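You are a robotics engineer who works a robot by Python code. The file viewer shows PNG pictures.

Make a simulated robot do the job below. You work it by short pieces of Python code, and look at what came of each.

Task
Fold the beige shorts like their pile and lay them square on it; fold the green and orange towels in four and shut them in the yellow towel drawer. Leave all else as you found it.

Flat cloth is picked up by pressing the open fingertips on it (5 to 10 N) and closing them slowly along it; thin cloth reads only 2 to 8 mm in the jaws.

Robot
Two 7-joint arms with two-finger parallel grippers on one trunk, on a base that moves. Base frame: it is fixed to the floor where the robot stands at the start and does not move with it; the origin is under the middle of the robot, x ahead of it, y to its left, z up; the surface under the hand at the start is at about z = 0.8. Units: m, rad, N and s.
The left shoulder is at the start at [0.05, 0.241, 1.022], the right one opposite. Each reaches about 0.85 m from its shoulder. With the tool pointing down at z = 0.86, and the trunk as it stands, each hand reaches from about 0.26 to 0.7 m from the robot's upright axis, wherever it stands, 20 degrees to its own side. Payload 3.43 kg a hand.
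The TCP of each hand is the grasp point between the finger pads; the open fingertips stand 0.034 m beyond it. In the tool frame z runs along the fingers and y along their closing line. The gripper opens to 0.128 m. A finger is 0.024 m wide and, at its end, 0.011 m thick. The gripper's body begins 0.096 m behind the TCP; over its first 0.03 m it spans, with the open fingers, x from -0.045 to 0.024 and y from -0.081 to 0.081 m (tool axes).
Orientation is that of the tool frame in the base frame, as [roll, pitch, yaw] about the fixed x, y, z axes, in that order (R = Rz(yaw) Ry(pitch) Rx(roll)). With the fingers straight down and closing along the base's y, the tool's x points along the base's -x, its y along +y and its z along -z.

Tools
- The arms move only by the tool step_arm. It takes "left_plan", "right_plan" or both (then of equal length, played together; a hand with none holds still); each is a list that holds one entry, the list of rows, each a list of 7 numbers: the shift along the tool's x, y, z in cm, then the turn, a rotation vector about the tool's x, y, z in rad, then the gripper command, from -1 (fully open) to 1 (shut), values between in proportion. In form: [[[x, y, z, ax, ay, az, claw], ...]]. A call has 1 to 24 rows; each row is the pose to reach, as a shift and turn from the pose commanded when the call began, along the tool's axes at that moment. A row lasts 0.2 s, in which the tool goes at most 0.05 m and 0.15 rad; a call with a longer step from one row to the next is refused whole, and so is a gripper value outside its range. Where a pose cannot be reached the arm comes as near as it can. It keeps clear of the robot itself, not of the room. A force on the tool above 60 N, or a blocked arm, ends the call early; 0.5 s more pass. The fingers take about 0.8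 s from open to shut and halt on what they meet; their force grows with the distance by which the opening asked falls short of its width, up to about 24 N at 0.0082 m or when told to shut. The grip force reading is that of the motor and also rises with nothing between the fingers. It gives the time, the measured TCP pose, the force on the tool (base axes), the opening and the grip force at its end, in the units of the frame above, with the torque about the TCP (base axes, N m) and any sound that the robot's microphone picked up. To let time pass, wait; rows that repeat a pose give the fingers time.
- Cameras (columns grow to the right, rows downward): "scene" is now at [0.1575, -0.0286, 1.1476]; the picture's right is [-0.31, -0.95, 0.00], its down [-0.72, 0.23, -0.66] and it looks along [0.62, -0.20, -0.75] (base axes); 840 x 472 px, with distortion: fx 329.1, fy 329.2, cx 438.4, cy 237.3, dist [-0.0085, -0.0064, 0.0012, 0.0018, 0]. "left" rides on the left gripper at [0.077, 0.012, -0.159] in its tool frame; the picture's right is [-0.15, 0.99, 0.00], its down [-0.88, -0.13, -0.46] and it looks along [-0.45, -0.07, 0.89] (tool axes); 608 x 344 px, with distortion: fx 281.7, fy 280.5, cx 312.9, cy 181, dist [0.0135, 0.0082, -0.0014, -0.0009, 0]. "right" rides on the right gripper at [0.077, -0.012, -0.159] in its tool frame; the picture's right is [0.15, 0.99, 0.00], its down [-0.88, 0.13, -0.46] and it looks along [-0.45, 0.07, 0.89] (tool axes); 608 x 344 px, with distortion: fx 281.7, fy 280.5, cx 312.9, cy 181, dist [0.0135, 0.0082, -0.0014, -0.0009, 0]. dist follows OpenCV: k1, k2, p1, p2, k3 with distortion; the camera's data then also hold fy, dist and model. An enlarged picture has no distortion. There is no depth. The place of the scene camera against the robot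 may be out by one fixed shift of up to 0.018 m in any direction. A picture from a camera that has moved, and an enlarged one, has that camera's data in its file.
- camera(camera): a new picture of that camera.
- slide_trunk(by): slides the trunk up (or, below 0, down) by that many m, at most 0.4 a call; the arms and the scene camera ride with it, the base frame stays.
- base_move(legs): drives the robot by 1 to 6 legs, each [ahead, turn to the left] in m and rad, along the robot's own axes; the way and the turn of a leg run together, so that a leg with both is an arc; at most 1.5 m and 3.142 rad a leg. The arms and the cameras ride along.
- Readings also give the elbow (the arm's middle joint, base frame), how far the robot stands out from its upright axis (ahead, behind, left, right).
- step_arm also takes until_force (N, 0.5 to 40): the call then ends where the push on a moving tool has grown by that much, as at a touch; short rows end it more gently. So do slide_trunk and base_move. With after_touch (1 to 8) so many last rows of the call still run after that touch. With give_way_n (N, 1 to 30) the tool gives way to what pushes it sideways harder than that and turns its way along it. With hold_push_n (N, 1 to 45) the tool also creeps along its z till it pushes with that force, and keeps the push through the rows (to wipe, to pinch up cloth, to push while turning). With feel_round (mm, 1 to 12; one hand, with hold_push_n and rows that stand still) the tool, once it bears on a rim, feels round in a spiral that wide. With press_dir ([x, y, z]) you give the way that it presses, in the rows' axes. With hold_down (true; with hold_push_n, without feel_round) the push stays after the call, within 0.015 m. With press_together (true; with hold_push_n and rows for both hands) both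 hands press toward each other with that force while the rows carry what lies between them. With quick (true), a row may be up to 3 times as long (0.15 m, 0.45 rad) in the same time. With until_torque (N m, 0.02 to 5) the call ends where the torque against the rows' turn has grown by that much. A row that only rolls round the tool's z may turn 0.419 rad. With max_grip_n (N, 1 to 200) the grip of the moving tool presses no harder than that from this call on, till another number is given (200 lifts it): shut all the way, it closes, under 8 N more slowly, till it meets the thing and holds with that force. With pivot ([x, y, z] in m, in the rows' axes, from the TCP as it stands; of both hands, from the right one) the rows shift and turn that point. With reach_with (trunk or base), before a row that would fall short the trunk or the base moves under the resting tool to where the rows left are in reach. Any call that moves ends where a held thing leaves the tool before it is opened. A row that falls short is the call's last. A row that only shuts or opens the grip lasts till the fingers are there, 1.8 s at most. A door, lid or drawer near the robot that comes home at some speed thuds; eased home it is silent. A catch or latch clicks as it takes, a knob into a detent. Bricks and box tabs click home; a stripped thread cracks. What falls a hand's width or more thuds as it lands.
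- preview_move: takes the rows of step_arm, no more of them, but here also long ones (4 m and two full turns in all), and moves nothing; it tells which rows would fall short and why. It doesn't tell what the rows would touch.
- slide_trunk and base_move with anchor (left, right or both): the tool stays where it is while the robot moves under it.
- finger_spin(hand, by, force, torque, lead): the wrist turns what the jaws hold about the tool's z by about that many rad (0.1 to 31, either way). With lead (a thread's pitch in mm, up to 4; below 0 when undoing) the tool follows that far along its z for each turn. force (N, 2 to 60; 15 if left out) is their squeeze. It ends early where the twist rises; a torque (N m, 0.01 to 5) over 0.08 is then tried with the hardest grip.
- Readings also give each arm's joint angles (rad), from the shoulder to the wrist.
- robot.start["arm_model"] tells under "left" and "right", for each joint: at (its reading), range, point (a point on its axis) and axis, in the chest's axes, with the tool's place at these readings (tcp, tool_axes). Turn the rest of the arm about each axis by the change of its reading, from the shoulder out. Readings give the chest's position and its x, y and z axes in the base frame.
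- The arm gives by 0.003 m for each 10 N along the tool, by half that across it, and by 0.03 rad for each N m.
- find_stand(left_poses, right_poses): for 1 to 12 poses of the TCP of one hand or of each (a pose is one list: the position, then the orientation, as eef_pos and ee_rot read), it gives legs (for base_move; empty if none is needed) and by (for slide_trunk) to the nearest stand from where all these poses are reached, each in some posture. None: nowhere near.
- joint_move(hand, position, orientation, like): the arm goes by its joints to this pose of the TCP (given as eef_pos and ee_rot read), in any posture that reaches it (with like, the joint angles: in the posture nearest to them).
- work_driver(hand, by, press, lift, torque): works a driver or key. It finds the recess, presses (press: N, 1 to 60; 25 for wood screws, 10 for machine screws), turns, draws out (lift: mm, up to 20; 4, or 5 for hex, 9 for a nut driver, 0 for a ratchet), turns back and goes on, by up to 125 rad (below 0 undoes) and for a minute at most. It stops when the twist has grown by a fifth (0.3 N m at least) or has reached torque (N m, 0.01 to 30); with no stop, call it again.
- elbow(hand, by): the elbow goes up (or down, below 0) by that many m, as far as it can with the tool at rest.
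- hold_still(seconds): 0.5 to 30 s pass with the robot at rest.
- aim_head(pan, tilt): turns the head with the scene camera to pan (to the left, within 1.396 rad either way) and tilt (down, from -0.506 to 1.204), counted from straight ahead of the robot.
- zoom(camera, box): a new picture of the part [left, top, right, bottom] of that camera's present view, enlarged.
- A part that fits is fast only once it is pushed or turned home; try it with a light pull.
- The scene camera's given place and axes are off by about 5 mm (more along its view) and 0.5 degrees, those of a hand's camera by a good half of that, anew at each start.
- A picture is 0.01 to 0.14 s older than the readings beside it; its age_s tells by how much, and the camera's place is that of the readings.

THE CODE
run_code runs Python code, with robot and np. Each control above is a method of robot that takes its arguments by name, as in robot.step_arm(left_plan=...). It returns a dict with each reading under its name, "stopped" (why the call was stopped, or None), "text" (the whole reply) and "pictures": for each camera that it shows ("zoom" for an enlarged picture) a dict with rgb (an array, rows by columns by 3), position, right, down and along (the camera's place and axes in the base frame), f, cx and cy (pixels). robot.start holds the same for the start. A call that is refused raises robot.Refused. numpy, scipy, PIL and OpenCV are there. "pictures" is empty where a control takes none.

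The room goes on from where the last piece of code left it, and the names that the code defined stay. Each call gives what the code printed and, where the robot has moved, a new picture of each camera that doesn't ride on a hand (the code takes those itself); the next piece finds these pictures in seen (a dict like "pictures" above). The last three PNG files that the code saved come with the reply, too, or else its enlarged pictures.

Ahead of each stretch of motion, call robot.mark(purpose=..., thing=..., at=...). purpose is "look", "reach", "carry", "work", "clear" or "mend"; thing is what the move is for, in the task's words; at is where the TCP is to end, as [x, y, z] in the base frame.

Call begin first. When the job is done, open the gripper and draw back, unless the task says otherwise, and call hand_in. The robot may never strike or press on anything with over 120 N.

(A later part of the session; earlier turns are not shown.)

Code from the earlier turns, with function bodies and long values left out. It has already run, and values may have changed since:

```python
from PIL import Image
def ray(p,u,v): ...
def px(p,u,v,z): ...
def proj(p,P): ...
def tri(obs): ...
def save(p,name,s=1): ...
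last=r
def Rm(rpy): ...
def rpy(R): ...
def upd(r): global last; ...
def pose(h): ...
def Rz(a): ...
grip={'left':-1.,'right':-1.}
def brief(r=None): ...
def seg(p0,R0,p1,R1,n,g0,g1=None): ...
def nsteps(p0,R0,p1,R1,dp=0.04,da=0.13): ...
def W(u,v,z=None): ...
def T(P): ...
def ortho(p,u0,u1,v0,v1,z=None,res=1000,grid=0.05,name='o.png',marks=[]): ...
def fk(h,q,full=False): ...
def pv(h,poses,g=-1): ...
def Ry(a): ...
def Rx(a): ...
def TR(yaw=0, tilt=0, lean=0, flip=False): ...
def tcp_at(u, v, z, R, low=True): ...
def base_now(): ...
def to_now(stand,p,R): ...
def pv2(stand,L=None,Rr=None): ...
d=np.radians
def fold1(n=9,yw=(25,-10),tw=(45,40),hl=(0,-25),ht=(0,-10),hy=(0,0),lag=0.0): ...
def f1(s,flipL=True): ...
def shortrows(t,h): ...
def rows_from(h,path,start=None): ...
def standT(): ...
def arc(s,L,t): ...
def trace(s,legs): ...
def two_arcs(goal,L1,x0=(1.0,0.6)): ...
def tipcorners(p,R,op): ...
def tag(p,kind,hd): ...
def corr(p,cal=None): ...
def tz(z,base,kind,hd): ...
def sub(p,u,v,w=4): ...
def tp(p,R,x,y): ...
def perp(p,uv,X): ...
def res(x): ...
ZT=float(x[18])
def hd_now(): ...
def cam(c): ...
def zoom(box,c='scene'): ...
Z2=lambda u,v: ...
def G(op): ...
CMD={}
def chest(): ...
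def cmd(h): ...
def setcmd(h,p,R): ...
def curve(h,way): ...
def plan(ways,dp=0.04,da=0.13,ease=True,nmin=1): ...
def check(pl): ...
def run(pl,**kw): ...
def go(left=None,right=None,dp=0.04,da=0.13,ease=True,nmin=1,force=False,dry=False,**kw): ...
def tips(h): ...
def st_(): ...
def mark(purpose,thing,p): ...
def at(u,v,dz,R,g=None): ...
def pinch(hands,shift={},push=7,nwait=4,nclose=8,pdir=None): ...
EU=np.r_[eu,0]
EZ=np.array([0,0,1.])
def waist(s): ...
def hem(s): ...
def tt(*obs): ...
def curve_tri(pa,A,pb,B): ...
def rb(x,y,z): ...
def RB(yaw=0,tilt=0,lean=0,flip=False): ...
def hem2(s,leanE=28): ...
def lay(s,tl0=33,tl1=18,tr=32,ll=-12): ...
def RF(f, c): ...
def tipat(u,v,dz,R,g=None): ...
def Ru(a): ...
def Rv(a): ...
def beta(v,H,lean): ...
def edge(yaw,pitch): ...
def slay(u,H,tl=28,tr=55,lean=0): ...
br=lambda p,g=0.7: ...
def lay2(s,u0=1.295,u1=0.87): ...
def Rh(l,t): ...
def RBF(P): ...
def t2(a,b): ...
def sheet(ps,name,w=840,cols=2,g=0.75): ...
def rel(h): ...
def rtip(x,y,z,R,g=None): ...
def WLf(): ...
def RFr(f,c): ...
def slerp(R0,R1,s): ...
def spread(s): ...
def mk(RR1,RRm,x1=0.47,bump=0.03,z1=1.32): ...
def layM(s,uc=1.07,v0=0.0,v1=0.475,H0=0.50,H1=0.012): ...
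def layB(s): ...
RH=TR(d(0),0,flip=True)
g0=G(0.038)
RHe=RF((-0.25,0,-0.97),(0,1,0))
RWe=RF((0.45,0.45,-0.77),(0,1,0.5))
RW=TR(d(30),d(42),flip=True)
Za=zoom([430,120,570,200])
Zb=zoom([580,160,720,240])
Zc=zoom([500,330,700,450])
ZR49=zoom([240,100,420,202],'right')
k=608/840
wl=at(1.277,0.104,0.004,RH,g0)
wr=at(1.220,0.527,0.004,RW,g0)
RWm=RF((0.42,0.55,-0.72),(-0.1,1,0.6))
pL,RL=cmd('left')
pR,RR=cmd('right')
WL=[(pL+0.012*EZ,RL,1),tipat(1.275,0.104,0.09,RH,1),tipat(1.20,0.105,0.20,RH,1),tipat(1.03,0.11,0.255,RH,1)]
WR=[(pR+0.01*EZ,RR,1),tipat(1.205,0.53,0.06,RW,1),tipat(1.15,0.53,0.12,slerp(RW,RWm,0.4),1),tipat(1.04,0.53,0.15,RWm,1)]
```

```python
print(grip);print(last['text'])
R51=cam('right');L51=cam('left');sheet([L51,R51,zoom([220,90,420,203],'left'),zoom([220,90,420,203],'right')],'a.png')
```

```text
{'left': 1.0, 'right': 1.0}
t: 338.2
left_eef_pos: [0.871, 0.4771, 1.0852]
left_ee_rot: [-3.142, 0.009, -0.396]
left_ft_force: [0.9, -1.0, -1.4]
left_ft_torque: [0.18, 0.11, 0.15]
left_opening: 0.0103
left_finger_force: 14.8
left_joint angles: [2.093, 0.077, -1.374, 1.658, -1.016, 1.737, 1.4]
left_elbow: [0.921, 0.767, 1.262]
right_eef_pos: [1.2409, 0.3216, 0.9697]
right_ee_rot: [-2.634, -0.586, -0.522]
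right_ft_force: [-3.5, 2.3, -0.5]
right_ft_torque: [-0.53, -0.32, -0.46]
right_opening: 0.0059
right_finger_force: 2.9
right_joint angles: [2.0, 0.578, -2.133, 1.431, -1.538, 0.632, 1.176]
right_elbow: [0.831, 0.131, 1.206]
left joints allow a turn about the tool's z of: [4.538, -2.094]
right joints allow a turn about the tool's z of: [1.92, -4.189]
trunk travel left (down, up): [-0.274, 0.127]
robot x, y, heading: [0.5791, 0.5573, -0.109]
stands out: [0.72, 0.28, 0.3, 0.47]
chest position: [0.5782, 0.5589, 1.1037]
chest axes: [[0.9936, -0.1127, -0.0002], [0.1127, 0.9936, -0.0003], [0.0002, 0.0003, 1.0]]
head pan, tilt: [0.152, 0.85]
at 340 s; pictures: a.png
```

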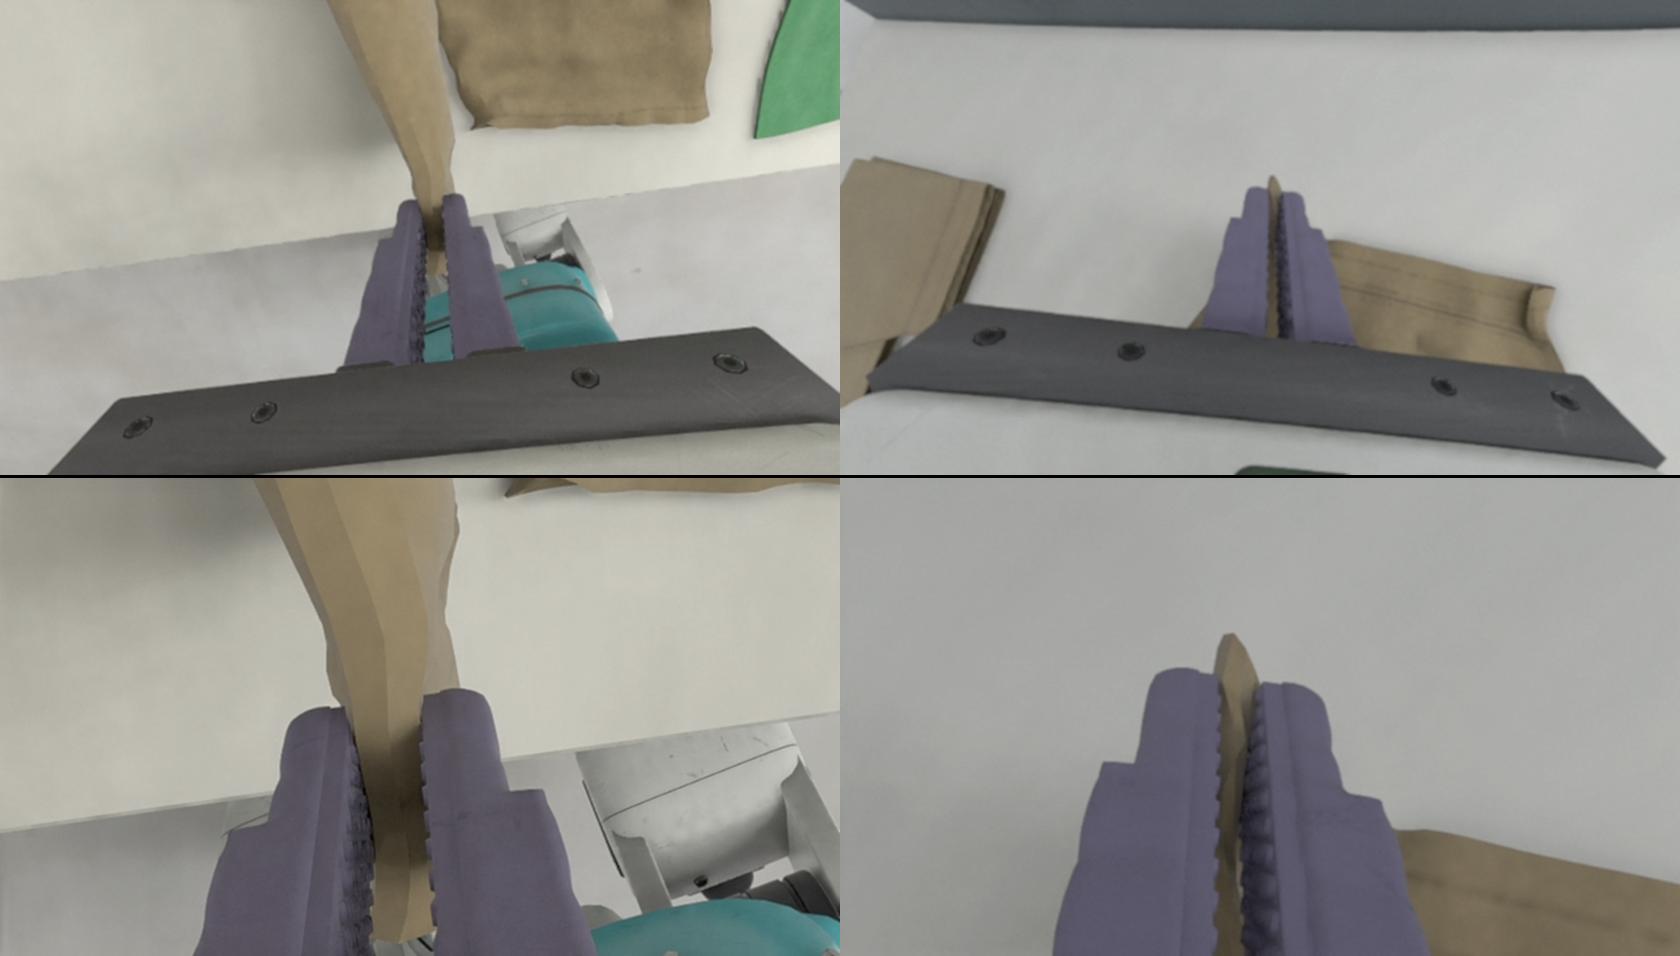

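```python
k=608/840
print('hem outer',T(px(L51,708*k,116*k,ZT+0.004)),'hem inner',T(px(L51,472*k,128*k,ZT+0.004)))
print('B',T(px(R51,(1552-840)*k,288*k,ZT+0.012)),T(px(R51,(1548-840)*k,335*k,ZT+0.004)),'waist edge',T(px(R51,(1400-840)*k,252*k,ZT+0.004)))
mark('work','beige shorts',cmd('left')[0])
r=upd(robot.base_move(legs=[[0.0,float(d(-6)-standT()[2])]],anchor='both'));print(r['stopped']);CMD.clear();st_()
S52=cam('scene');ortho(S52,0.65,1.25,-0.03,0.62,name='a.png')
```

```text
hem outer [0.7364 0.0775 0.8032] hem inner [0.9879 0.1047 0.8032]
B [0.8788 0.5446 0.8112] [0.8738 0.5129 0.8032] waist edge [0.9818 0.5495 0.8032]
None
t 343.4 stand [ 0.9939 -0.192  -0.1006] chest z 1.103
  left tip [1.0329 0.1099 1.0513] F [-0.3, -1.2, -0.6] open 0.0103 ff 14.9 q [2.128, 0.464, -1.388, 1.965, -0.935, 1.745, 1.712]
  right tip [1.048  0.5198 0.9381] F [-0.5, 2.5, -1.7] open 0.0059 ff 3.0 q [1.749, -0.056, -1.838, 0.768, -1.272, 0.754, 0.668]
at 343 s; pictures: scene, a.png
```

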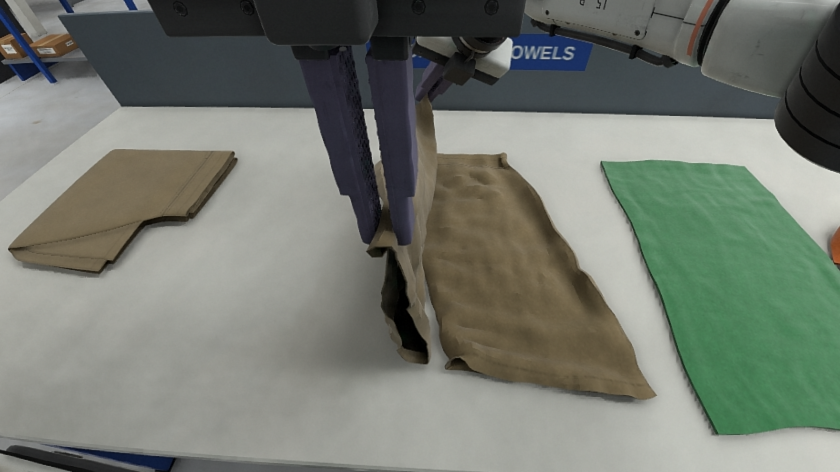

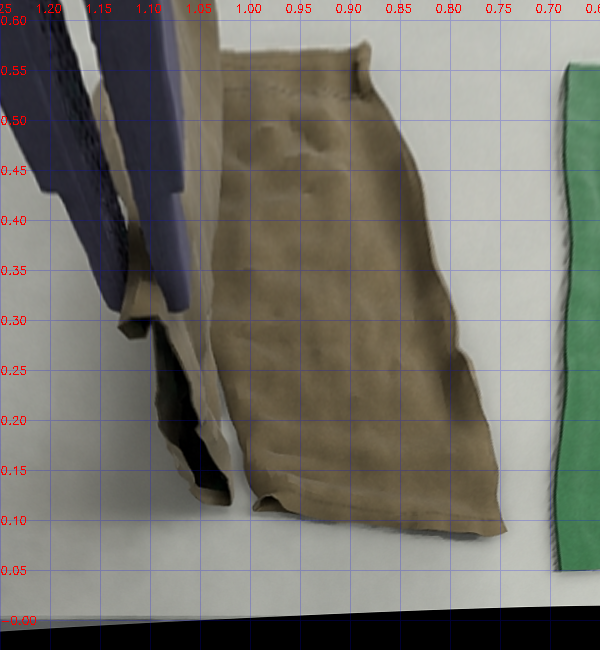

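```python
RHe=RF((-0.10,0,-1),(0,1,0));RWe=RF((0.52,0.42,-0.74),(-0.3,1,0.4))
WL=[tipat(0.93,0.108,0.225,slerp(RH,RHe,0.3),1),tipat(0.83,0.106,0.15,slerp(RH,RHe,0.7),1),tipat(0.785,0.105,0.07,RHe,1),tipat(0.772,0.105,0.014,RHe,1)]
WR=[tipat(0.99,0.527,0.135,slerp(RWm,RWe,0.3),1),tipat(0.93,0.528,0.095,slerp(RWm,RWe,0.7),1),tipat(0.90,0.529,0.05,RWe,1),at(0.888,0.529,0.014,RWe,1)]
go(left=WL,right=WR,dry=True)
```

```text
12 rows: every row is in reach
at 344 s; pictures: scene
```

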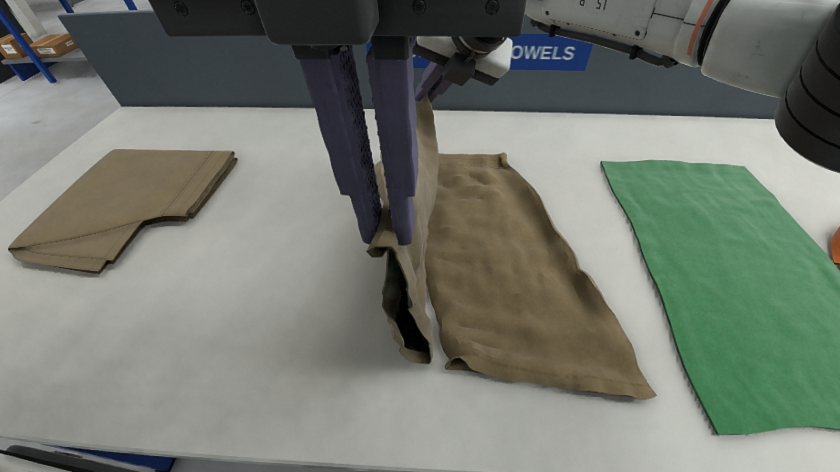

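```python
mark('work','beige shorts',WL[-1][0])
r=go(left=WL,right=WR,dp=0.025);st_()
S53=cam('scene');L53=cam('left');R53=cam('right');sheet([L53,R53],'a.png');ortho(S53,0.65,1.25,-0.03,0.62,name='b.png')
```

```text
t 348.0 stand [ 0.9939 -0.192  -0.1006] chest z 1.1027
  left tip [0.7716 0.1049 0.8131] F [0.5, -1.9, 0.3] open 0.0103 ff 15.2 q [1.717, -0.309, -1.761, 1.433, -1.421, 1.264, 1.817]
  right tip [0.8882 0.5281 0.8132] F [-0.7, 2.6, 0.6] open 0.0059 ff 2.8 q [1.443, 0.182, -1.627, 0.553, -1.038, 0.862, 0.197]
at 348 s; pictures: scene, a.png, b.png
```

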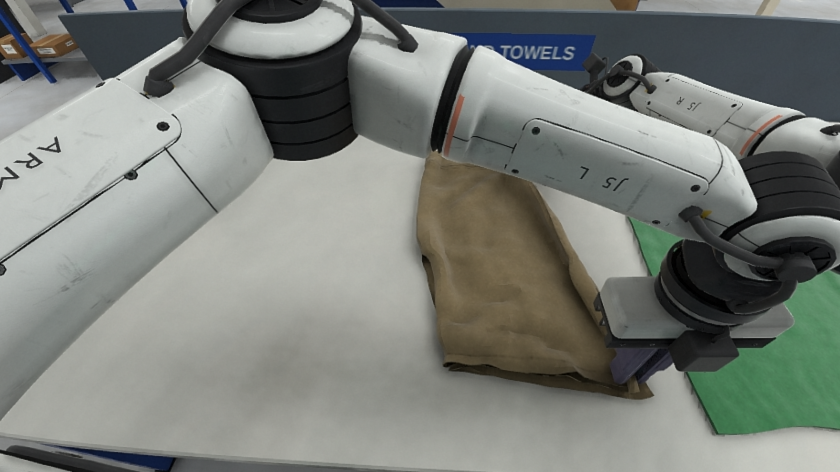

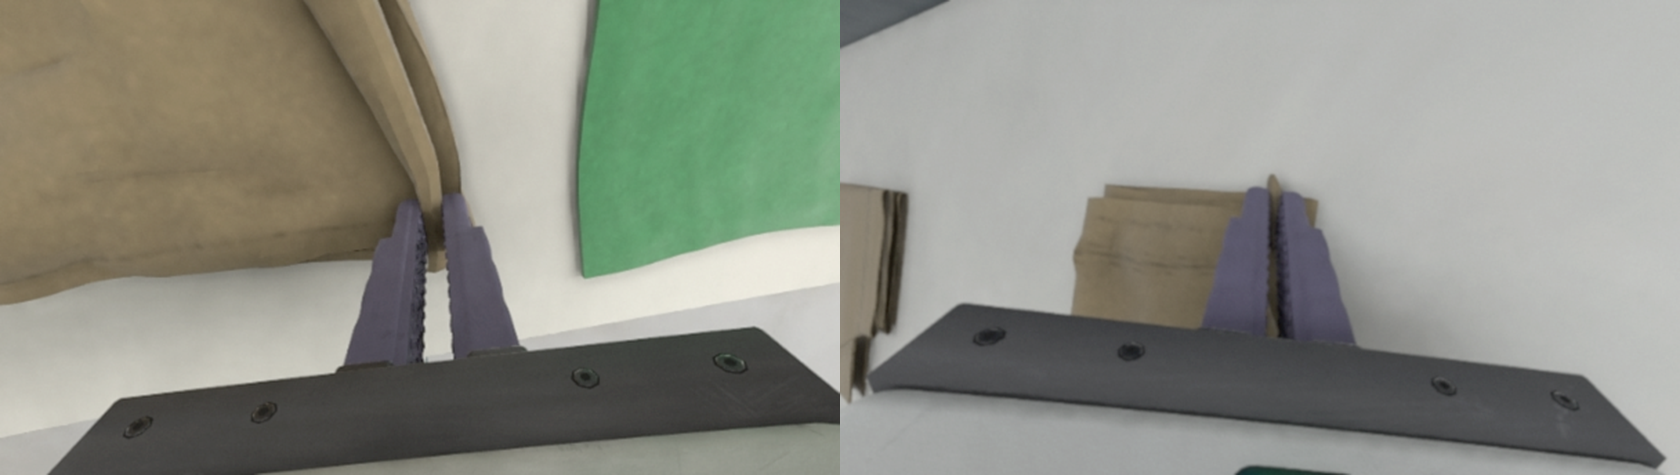

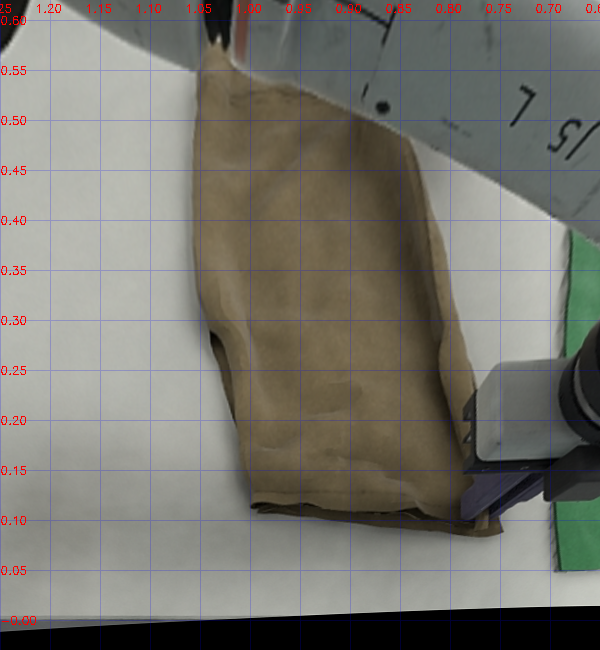

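```python
pL,RL=cmd('left');pR,RR=cmd('right')
RC=TR(d(0),0,flip=True)
WL=[(pL-0.006*EU-0.001*EZ,RL,G(0.026)),(pL-0.042*EU-0.003*EZ,RL,G(0.026)),(pL-0.046*EU+0.03*EZ,RL,G(0.03)),tipat(0.88,0.17,0.10,RC,G(0.05)),tipat(1.03,0.27,0.08,RC,G(0.05))]
WR=[(pR-0.006*EU-0.001*EZ,RR,G(0.024)),(pR-0.036*EU-0.003*EZ,RR,G(0.024)),(pR-0.045*EU+0.03*EZ,RR,G(0.03)),tipat(0.80,0.48,0.10,slerp(RR,RC,0.4),G(0.05)),tipat(0.79,0.30,0.09,RC,G(0.05))]
go(left=WL,right=WR,dry=True)
```

```text
17 rows: left hand would fall short: row 2, 3, 4, 5, 6, 7 (row 2: the arm would meet the robot's body; short by 0.006 m and 0.0 rad; another posture of the arm reaches the last pose; with reach_with the robot looks for a place from which the rows are in reach)
at 348 s; pictures: scene
```

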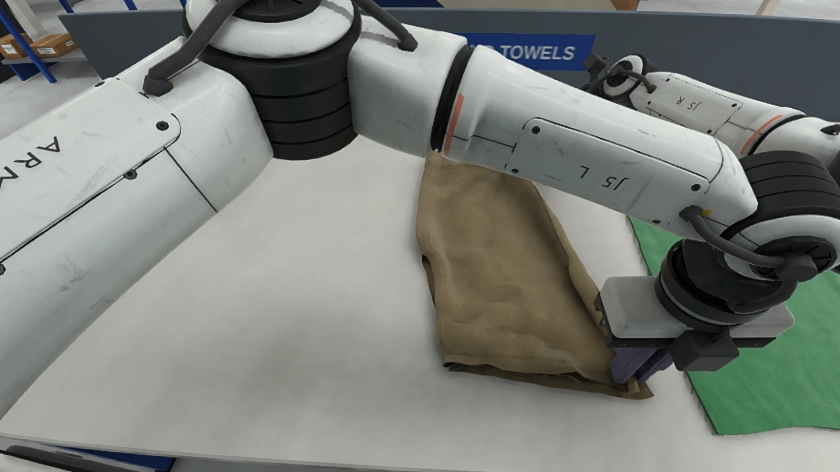

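```python
RHe2=RF((-0.27,0,-0.96),(0,1,0))
WL=[tipat(0.766,0.105,0.013,slerp(RL,RHe2,0.2),G(0.026)),tipat(0.732,0.105,0.0155,RHe2,G(0.026)),tipat(0.735,0.107,0.045,RHe2,G(0.03)),tipat(0.88,0.17,0.10,RC,G(0.05)),tipat(1.04,0.29,0.07,RC,G(0.05))]
WR=[(pR-0.006*EU-0.001*EZ,RR,G(0.024)),(pR-0.036*EU-0.003*EZ,RR,G(0.024)),(pR-0.045*EU+0.03*EZ,RR,G(0.03)),tipat(0.80,0.48,0.10,slerp(RR,RC,0.4),G(0.05)),tipat(0.80,0.31,0.08,RC,G(0.05))]
mark('clear','beige shorts',WR[-1][0])
r=go(left=WL,right=WR,dp=0.03);st_()
S54=cam('scene');L54=cam('left');R54=cam('right');sheet([L54,R54],'a.png');Z54=zoom([380,130,700,420]);save(br(Z54),'b.png',1.5)
```

```text
t 352.6 stand [ 0.9939 -0.192  -0.1006] chest z 1.1026
  left tip [1.0394 0.2902 0.8701] F [-0.8, -2.3, 0.3] open 0.0504 ff 0.0 q [1.782, 0.445, -1.737, 1.609, -1.381, 1.492, 1.243]
  right tip [0.7999 0.3096 0.8791] F [-1.1, -1.1, 0.8] open 0.0504 ff 0.0 q [1.913, 0.473, -1.937, 1.464, -1.244, 1.41, 0.81]
at 353 s; pictures: scene, a.png, b.png
```

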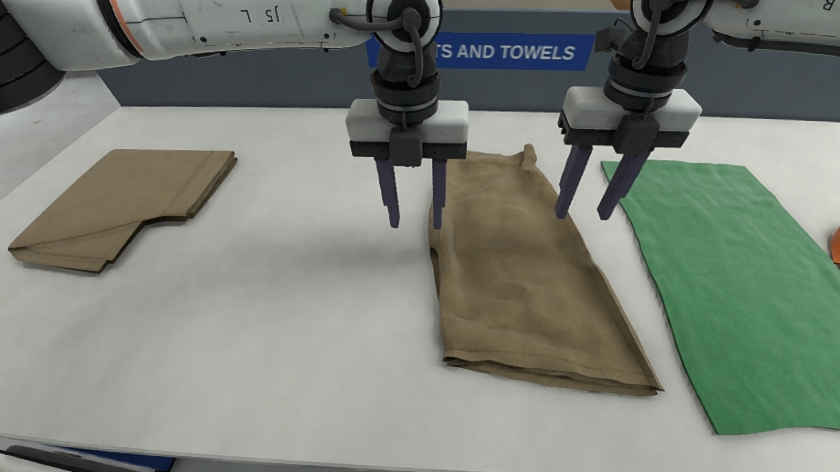

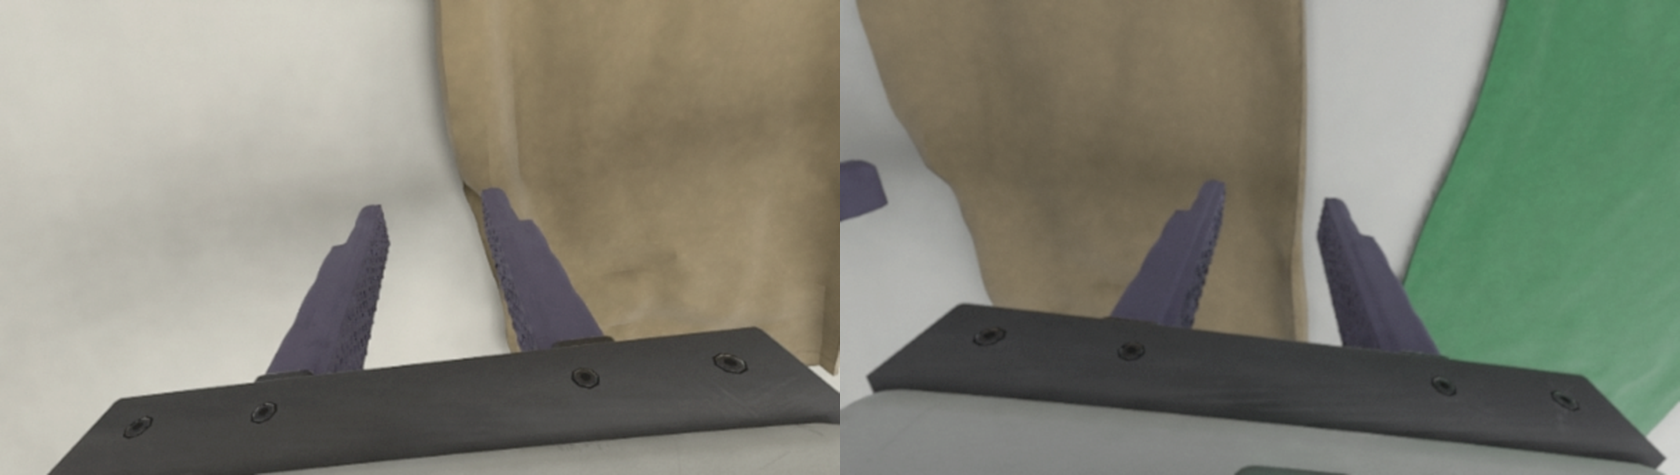

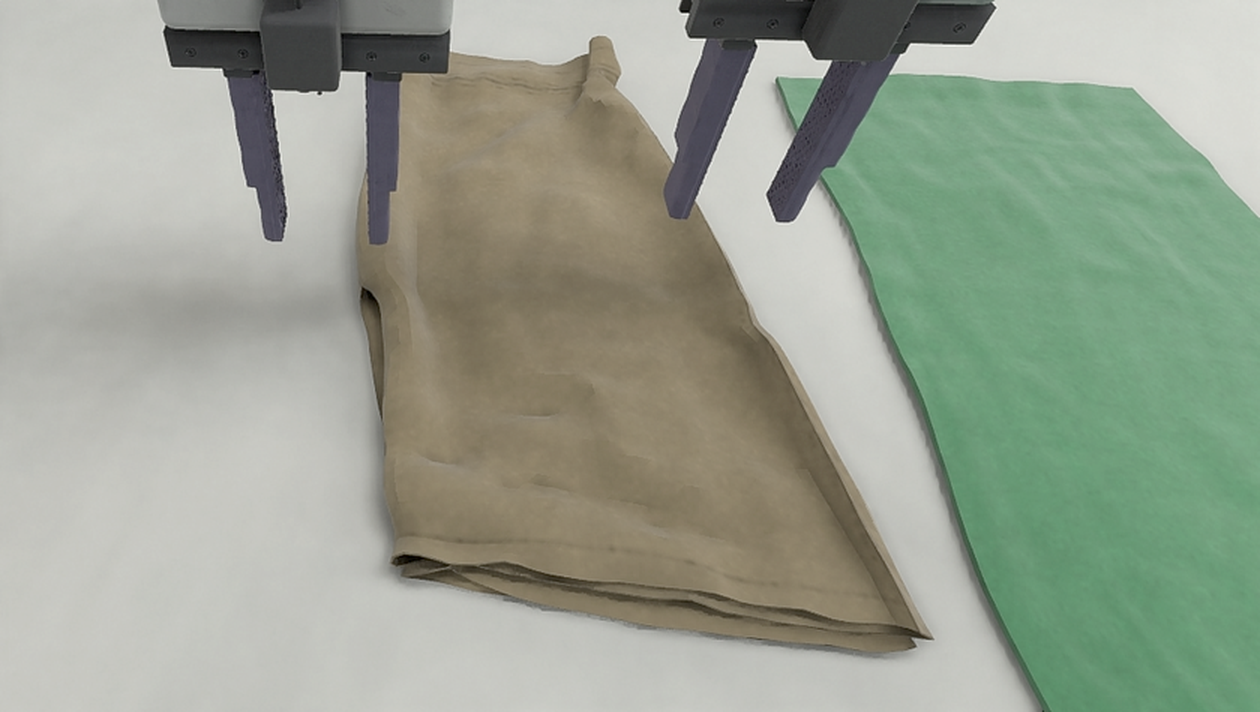

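```python
ortho(S54,0.68,1.15,0.03,0.62,z=ZT+0.01,res=1500,name='a.png')
a=ortho(L54,0.94,1.14,0.16,0.40,z=ZT+0.012,res=3500,grid=0.02,name='o1.png');b=ortho(R54,0.70,0.90,0.16,0.40,z=ZT+0.01,res=3500,grid=0.02,name='o2.png')
Image.fromarray(np.hstack([np.array(Image.open('o1.png')),np.array(Image.open('o2.png'))])).save('b.png')
ZPn=zoom([0,120,280,290]);ortho(ZPn,1.38,1.80,0.15,0.60,z=0.825,res=2000,name='c.png')
```

```text
at 353 s; pictures: o2.png, b.png, c.png
```

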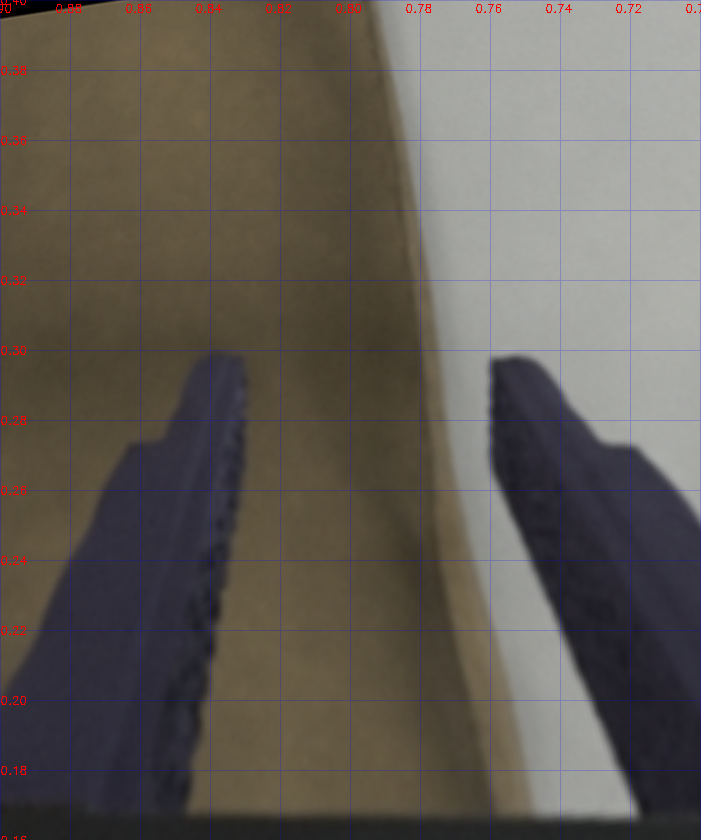

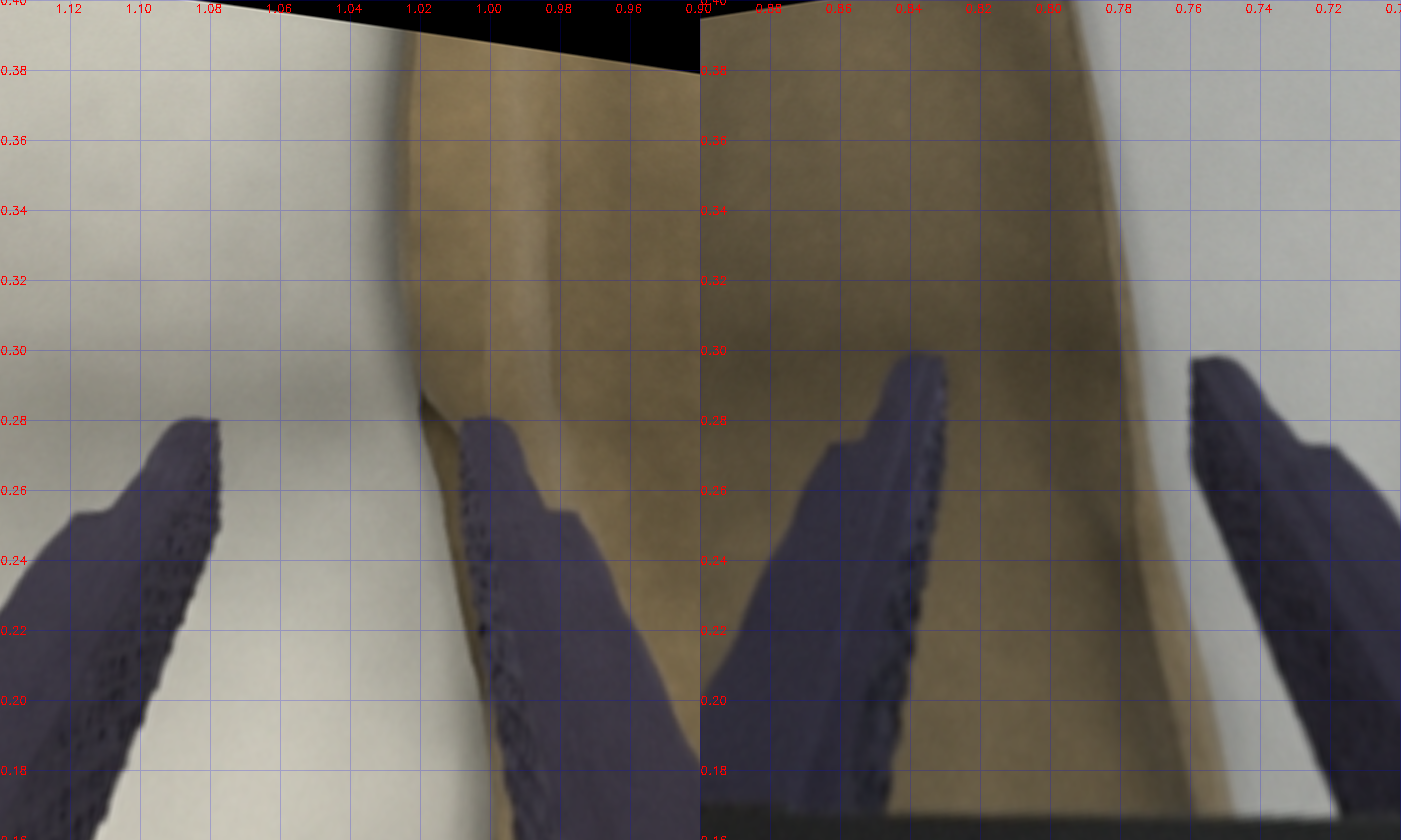

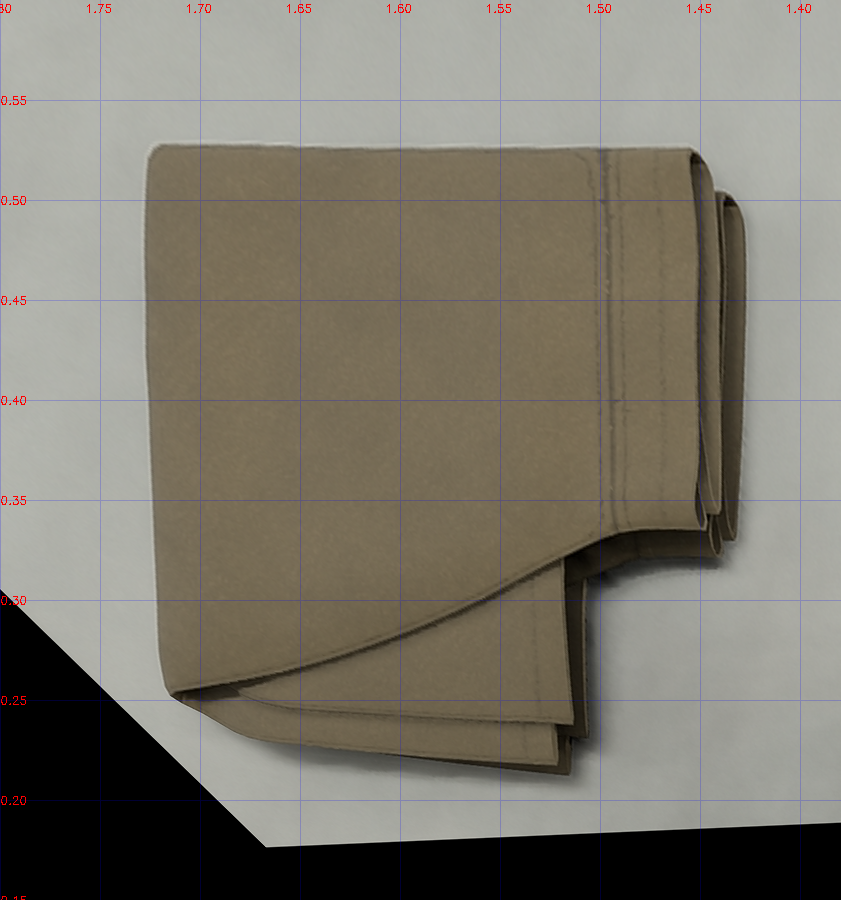

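```python
ortho(Z54,0.68,1.12,0.03,0.62,z=ZT+0.008,res=1500,name='a.png')
ZR54=zoom([250,40,430,240],'right');save(br(ZR54),'b.png',2)
Zw=zoom([430,125,570,205]);Zh=zoom([540,300,700,410]);sheet([Zw,Zh],'c.png')
```

```text
at 353 s; pictures: a.png, b.png, c.png
```

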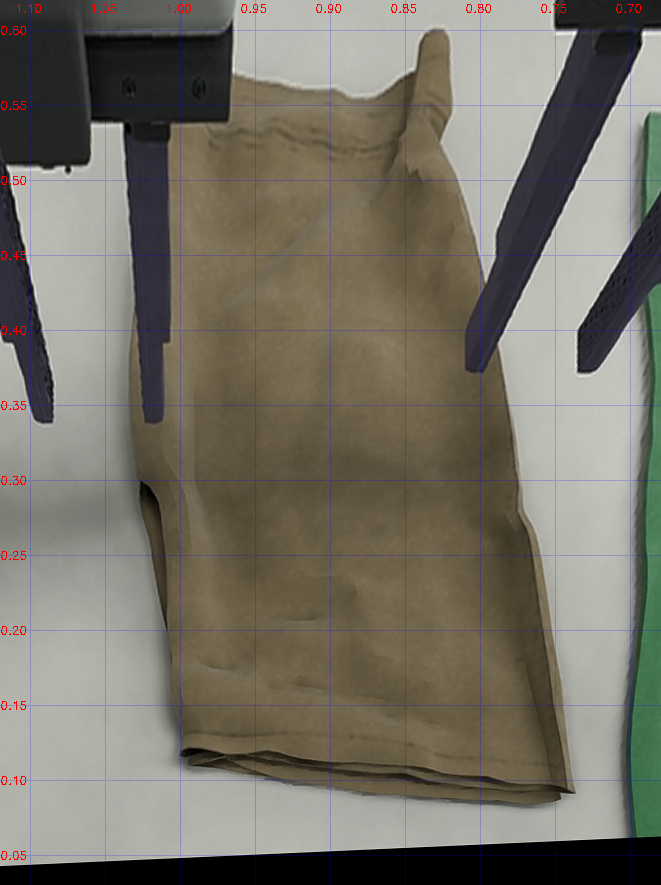

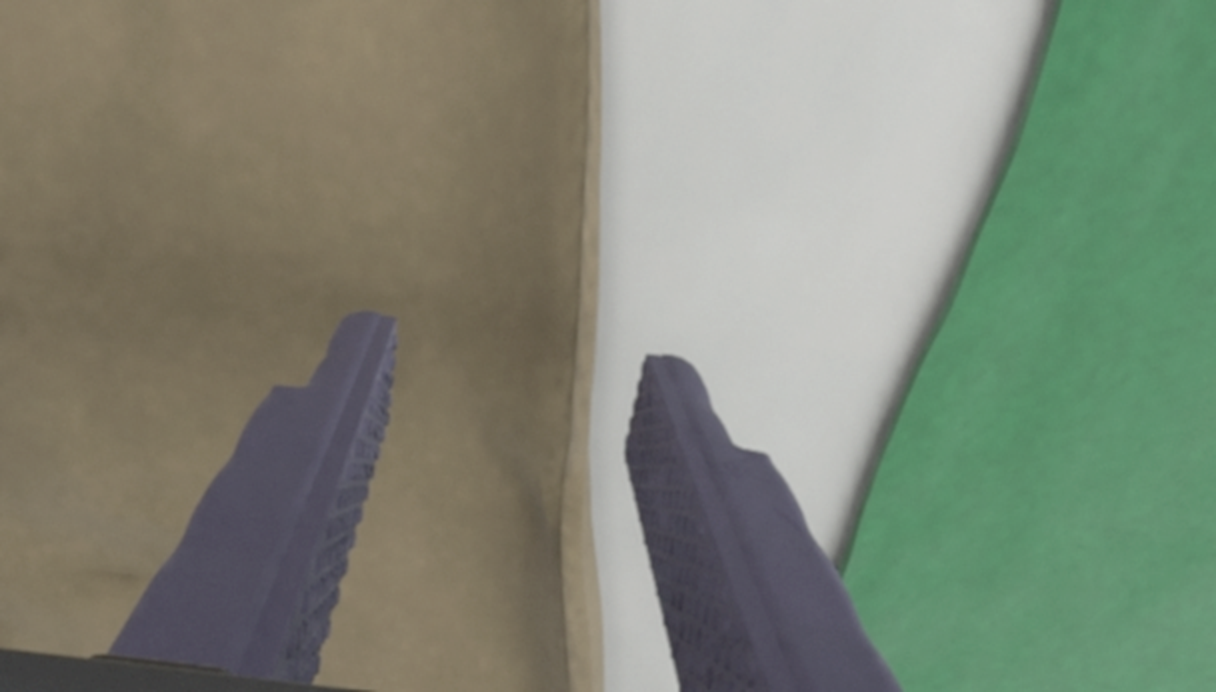

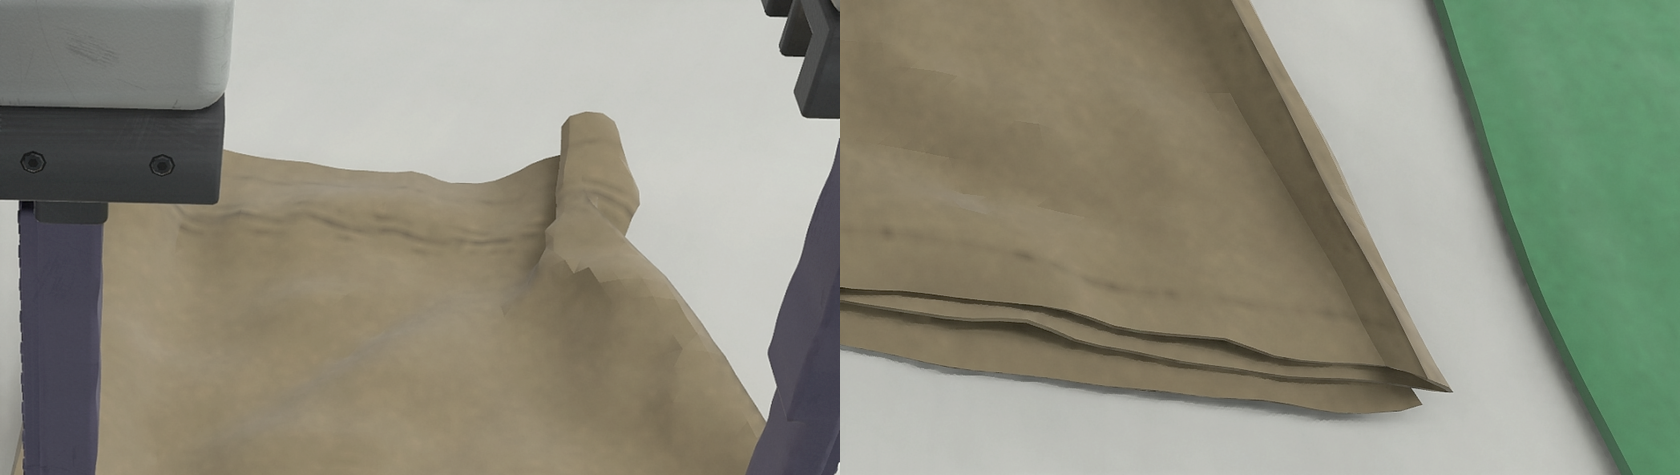

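```python
def layP(s,ul=(1.45,1.70),H0=0.31,H1=0.05):
    u=ul[0]+(ul[1]-ul[0])*s;H=H0+(H1-H0)*s
    Rl=RF((-0.30*(1-s),0.50-0.12*s,-0.85),(-1,0,0));Rr=RF((0.10*s,0.28-0.05*s,-0.95),(-1,0,0))
    return tipat(u,0.505,H,Rl,1),tipat(u,0.30,H,Rr,1)
for st in [(1.55,-0.19,0),(1.62,-0.19,d(-8)),(1.70,-0.2,d(-15)),(1.78,-0.21,d(-25))]:
    P=[layP(s) for s in np.linspace(0,1,6)]
    print(st,pv2(st,[p[0][:2] for p in P],[p[1][:2] for p in P])[:400])
```

```text
(1.55, -0.19, 0) left hand would fall short: row 1 (row 1: the arm is stretched; short by 0.019 m and 0.087 rad; another posture of the arm reaches the last pose; with reach_with the robot looks for a place from which the rows are in reach)
(1.62, -0.19, np.float64(-0.13962634015954636)) left hand would fall short: row 1 (row 1: the arm would meet the robot's body; short by 0.022 m and 0.105 rad; another posture of the arm reaches the last pose; with reach_with the robot looks for a place from which the rows are in reach)
(1.7, -0.2, np.float64(-0.2617993877991494)) left hand would fall short: row 1, 2 (row 1: the arm is stretched; short by 0.067 m and 0.279 rad; another posture of the arm reaches the last pose; with reach_with the robot looks for a place from which the rows are in reach)
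(1.78, -0.21, np.float64(-0.4363323129985824)) left hand would fall short: row 1, 2 (row 1: the arm is stretched; short by 0.096 m and 0.349 rad; another posture of the arm reaches the last pose; with reach_with the robot looks for a place from which the rows are in reach)
at 353 s; pictures: scene
```

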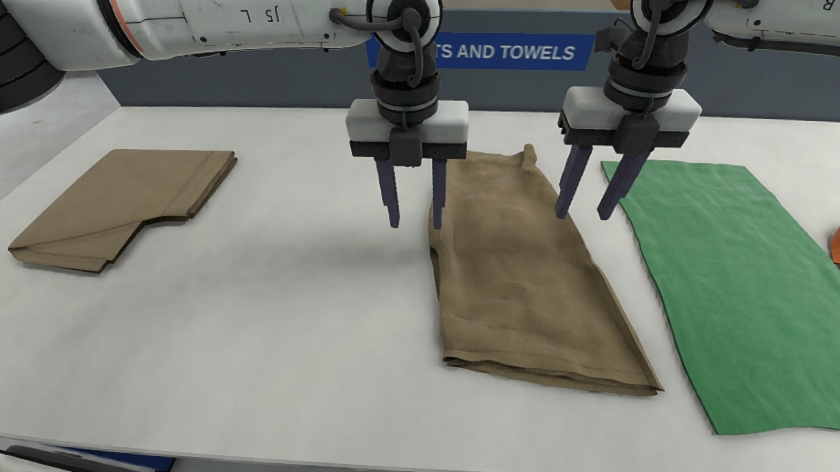

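```python
def edge_pose(inner,out,gap,t,cdir,smax=0.36,h0=0.0):
    # inner: (u,v) of the inner pad; out: unit (u,v) toward the free edge; t: stack thickness
    out=np.array(out,float);s=min(smax,t/(gap+0.0066));c=np.sqrt(1-s*s)
    R=RF((-out[0]*s,-out[1]*s,-c),cdir)
    m=np.array(inner)+out*gap/2*c
    return tipat(m[0],m[1],h0+t-gap/2*s,R,G(gap))
def edge_rows(inner,out,g0,g1,t,cdir,n=8,smax=0.36,nwait=3,gf=0.012):
    P=[edge_pose(inner,out,g0,t,cdir,smax)]*nwait
    for g in np.linspace(g0,g1,n+1)[1:]: P.append(edge_pose(inner,out,g,t,cdir,smax))
    e=edge_pose(inner,out,gf,t,cdir,smax);P+=[(e[0],e[1],1.0)]*2
    return P
PL=edge_rows((0.984,0.302),(1,0),0.052,0.018,0.0075,(0,1,0),smax=0.2)
PR=edge_rows((0.825,0.294),(-1,0),0.056,0.019,0.0078,(0,1,0),smax=0.33)
up=lambda w,h:(w[0]+h*EZ,w[1],w[2])
mark('reach','beige shorts',PR[0][0])
r=go(left=[up(PL[0],0.03),up(PL[0],0.001)],right=[up(PR[0],0.03),up(PR[0],0.001)],dp=0.022);st_()
sheet([zoom([200,70,440,206],'left'),zoom([200,70,440,206],'right')],'a.png')
```

```text
t 353.9 stand [ 0.9939 -0.192  -0.1006] chest z 1.1034
  left tip [1.0088 0.3017 0.8051] F [-0.6, -1.8, 3.0] open 0.0502 ff 0.0 q [1.632, 0.443, -1.752, 1.571, -1.47, 1.293, 1.21]
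  right tip [0.7972 0.2941 0.8046] F [-0.6, -0.4, 2.4] open 0.0563 ff 0.0 q [1.784, 0.581, -1.979, 1.557, -1.29, 1.206, 0.784]
at 354 s; pictures: scene, a.png
```

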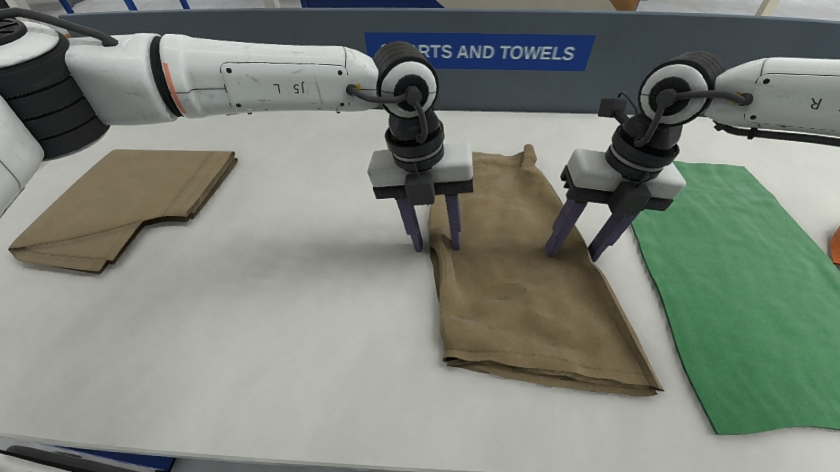

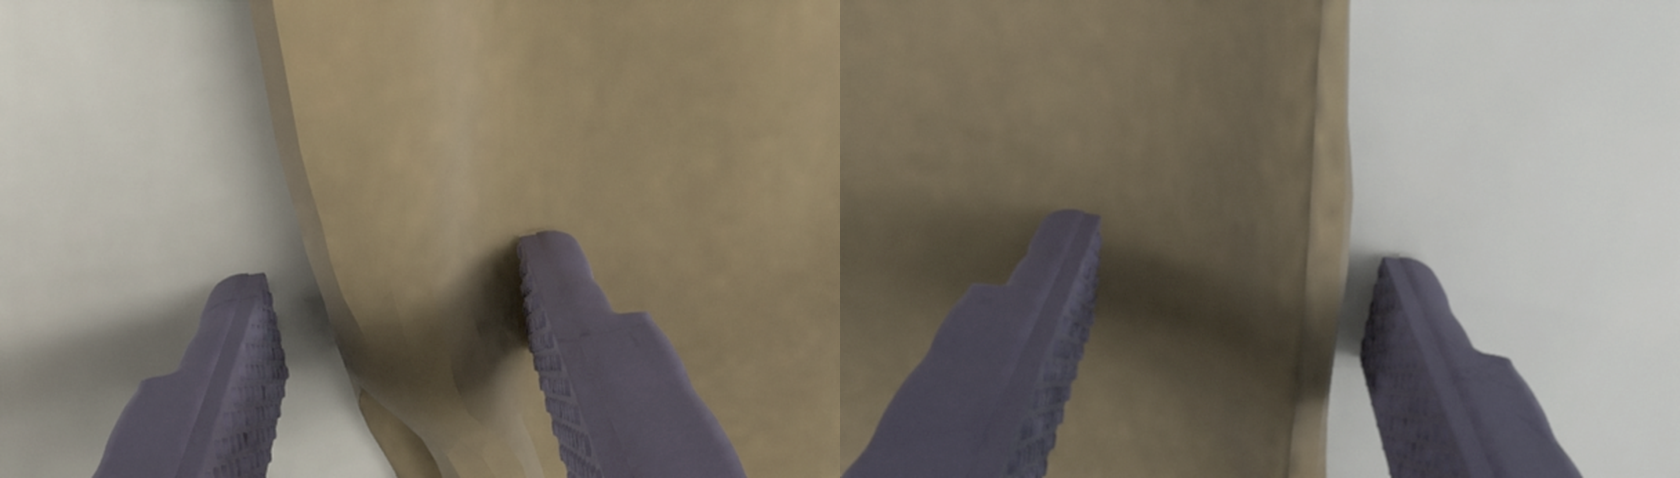

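```python
mark('work','beige shorts',PR[-1][0])
r=run({'left':PL,'right':PR},hold_push_n=7);st_()
sheet([zoom([200,70,440,206],'left'),zoom([200,70,440,206],'right'),zoom([380,200,520,280]),zoom([500,210,640,290])],'a.png')
```

```text
t 357.6 stand [ 0.994  -0.192  -0.1006] chest z 1.1032
  left tip [0.9888 0.3017 0.8039] F [0.8, 0.2, 5.1] open 0.0124 ff 23.2 q [1.604, 0.436, -1.726, 1.559, -1.464, 1.246, 1.201]
  right tip [0.8212 0.2939 0.8078] F [-1.6, 0.3, 5.7] open 0.0049 ff 24.3 q [1.702, 0.679, -1.892, 1.559, -1.19, 1.108, 0.658]
at 358 s; pictures: scene, a.png
```

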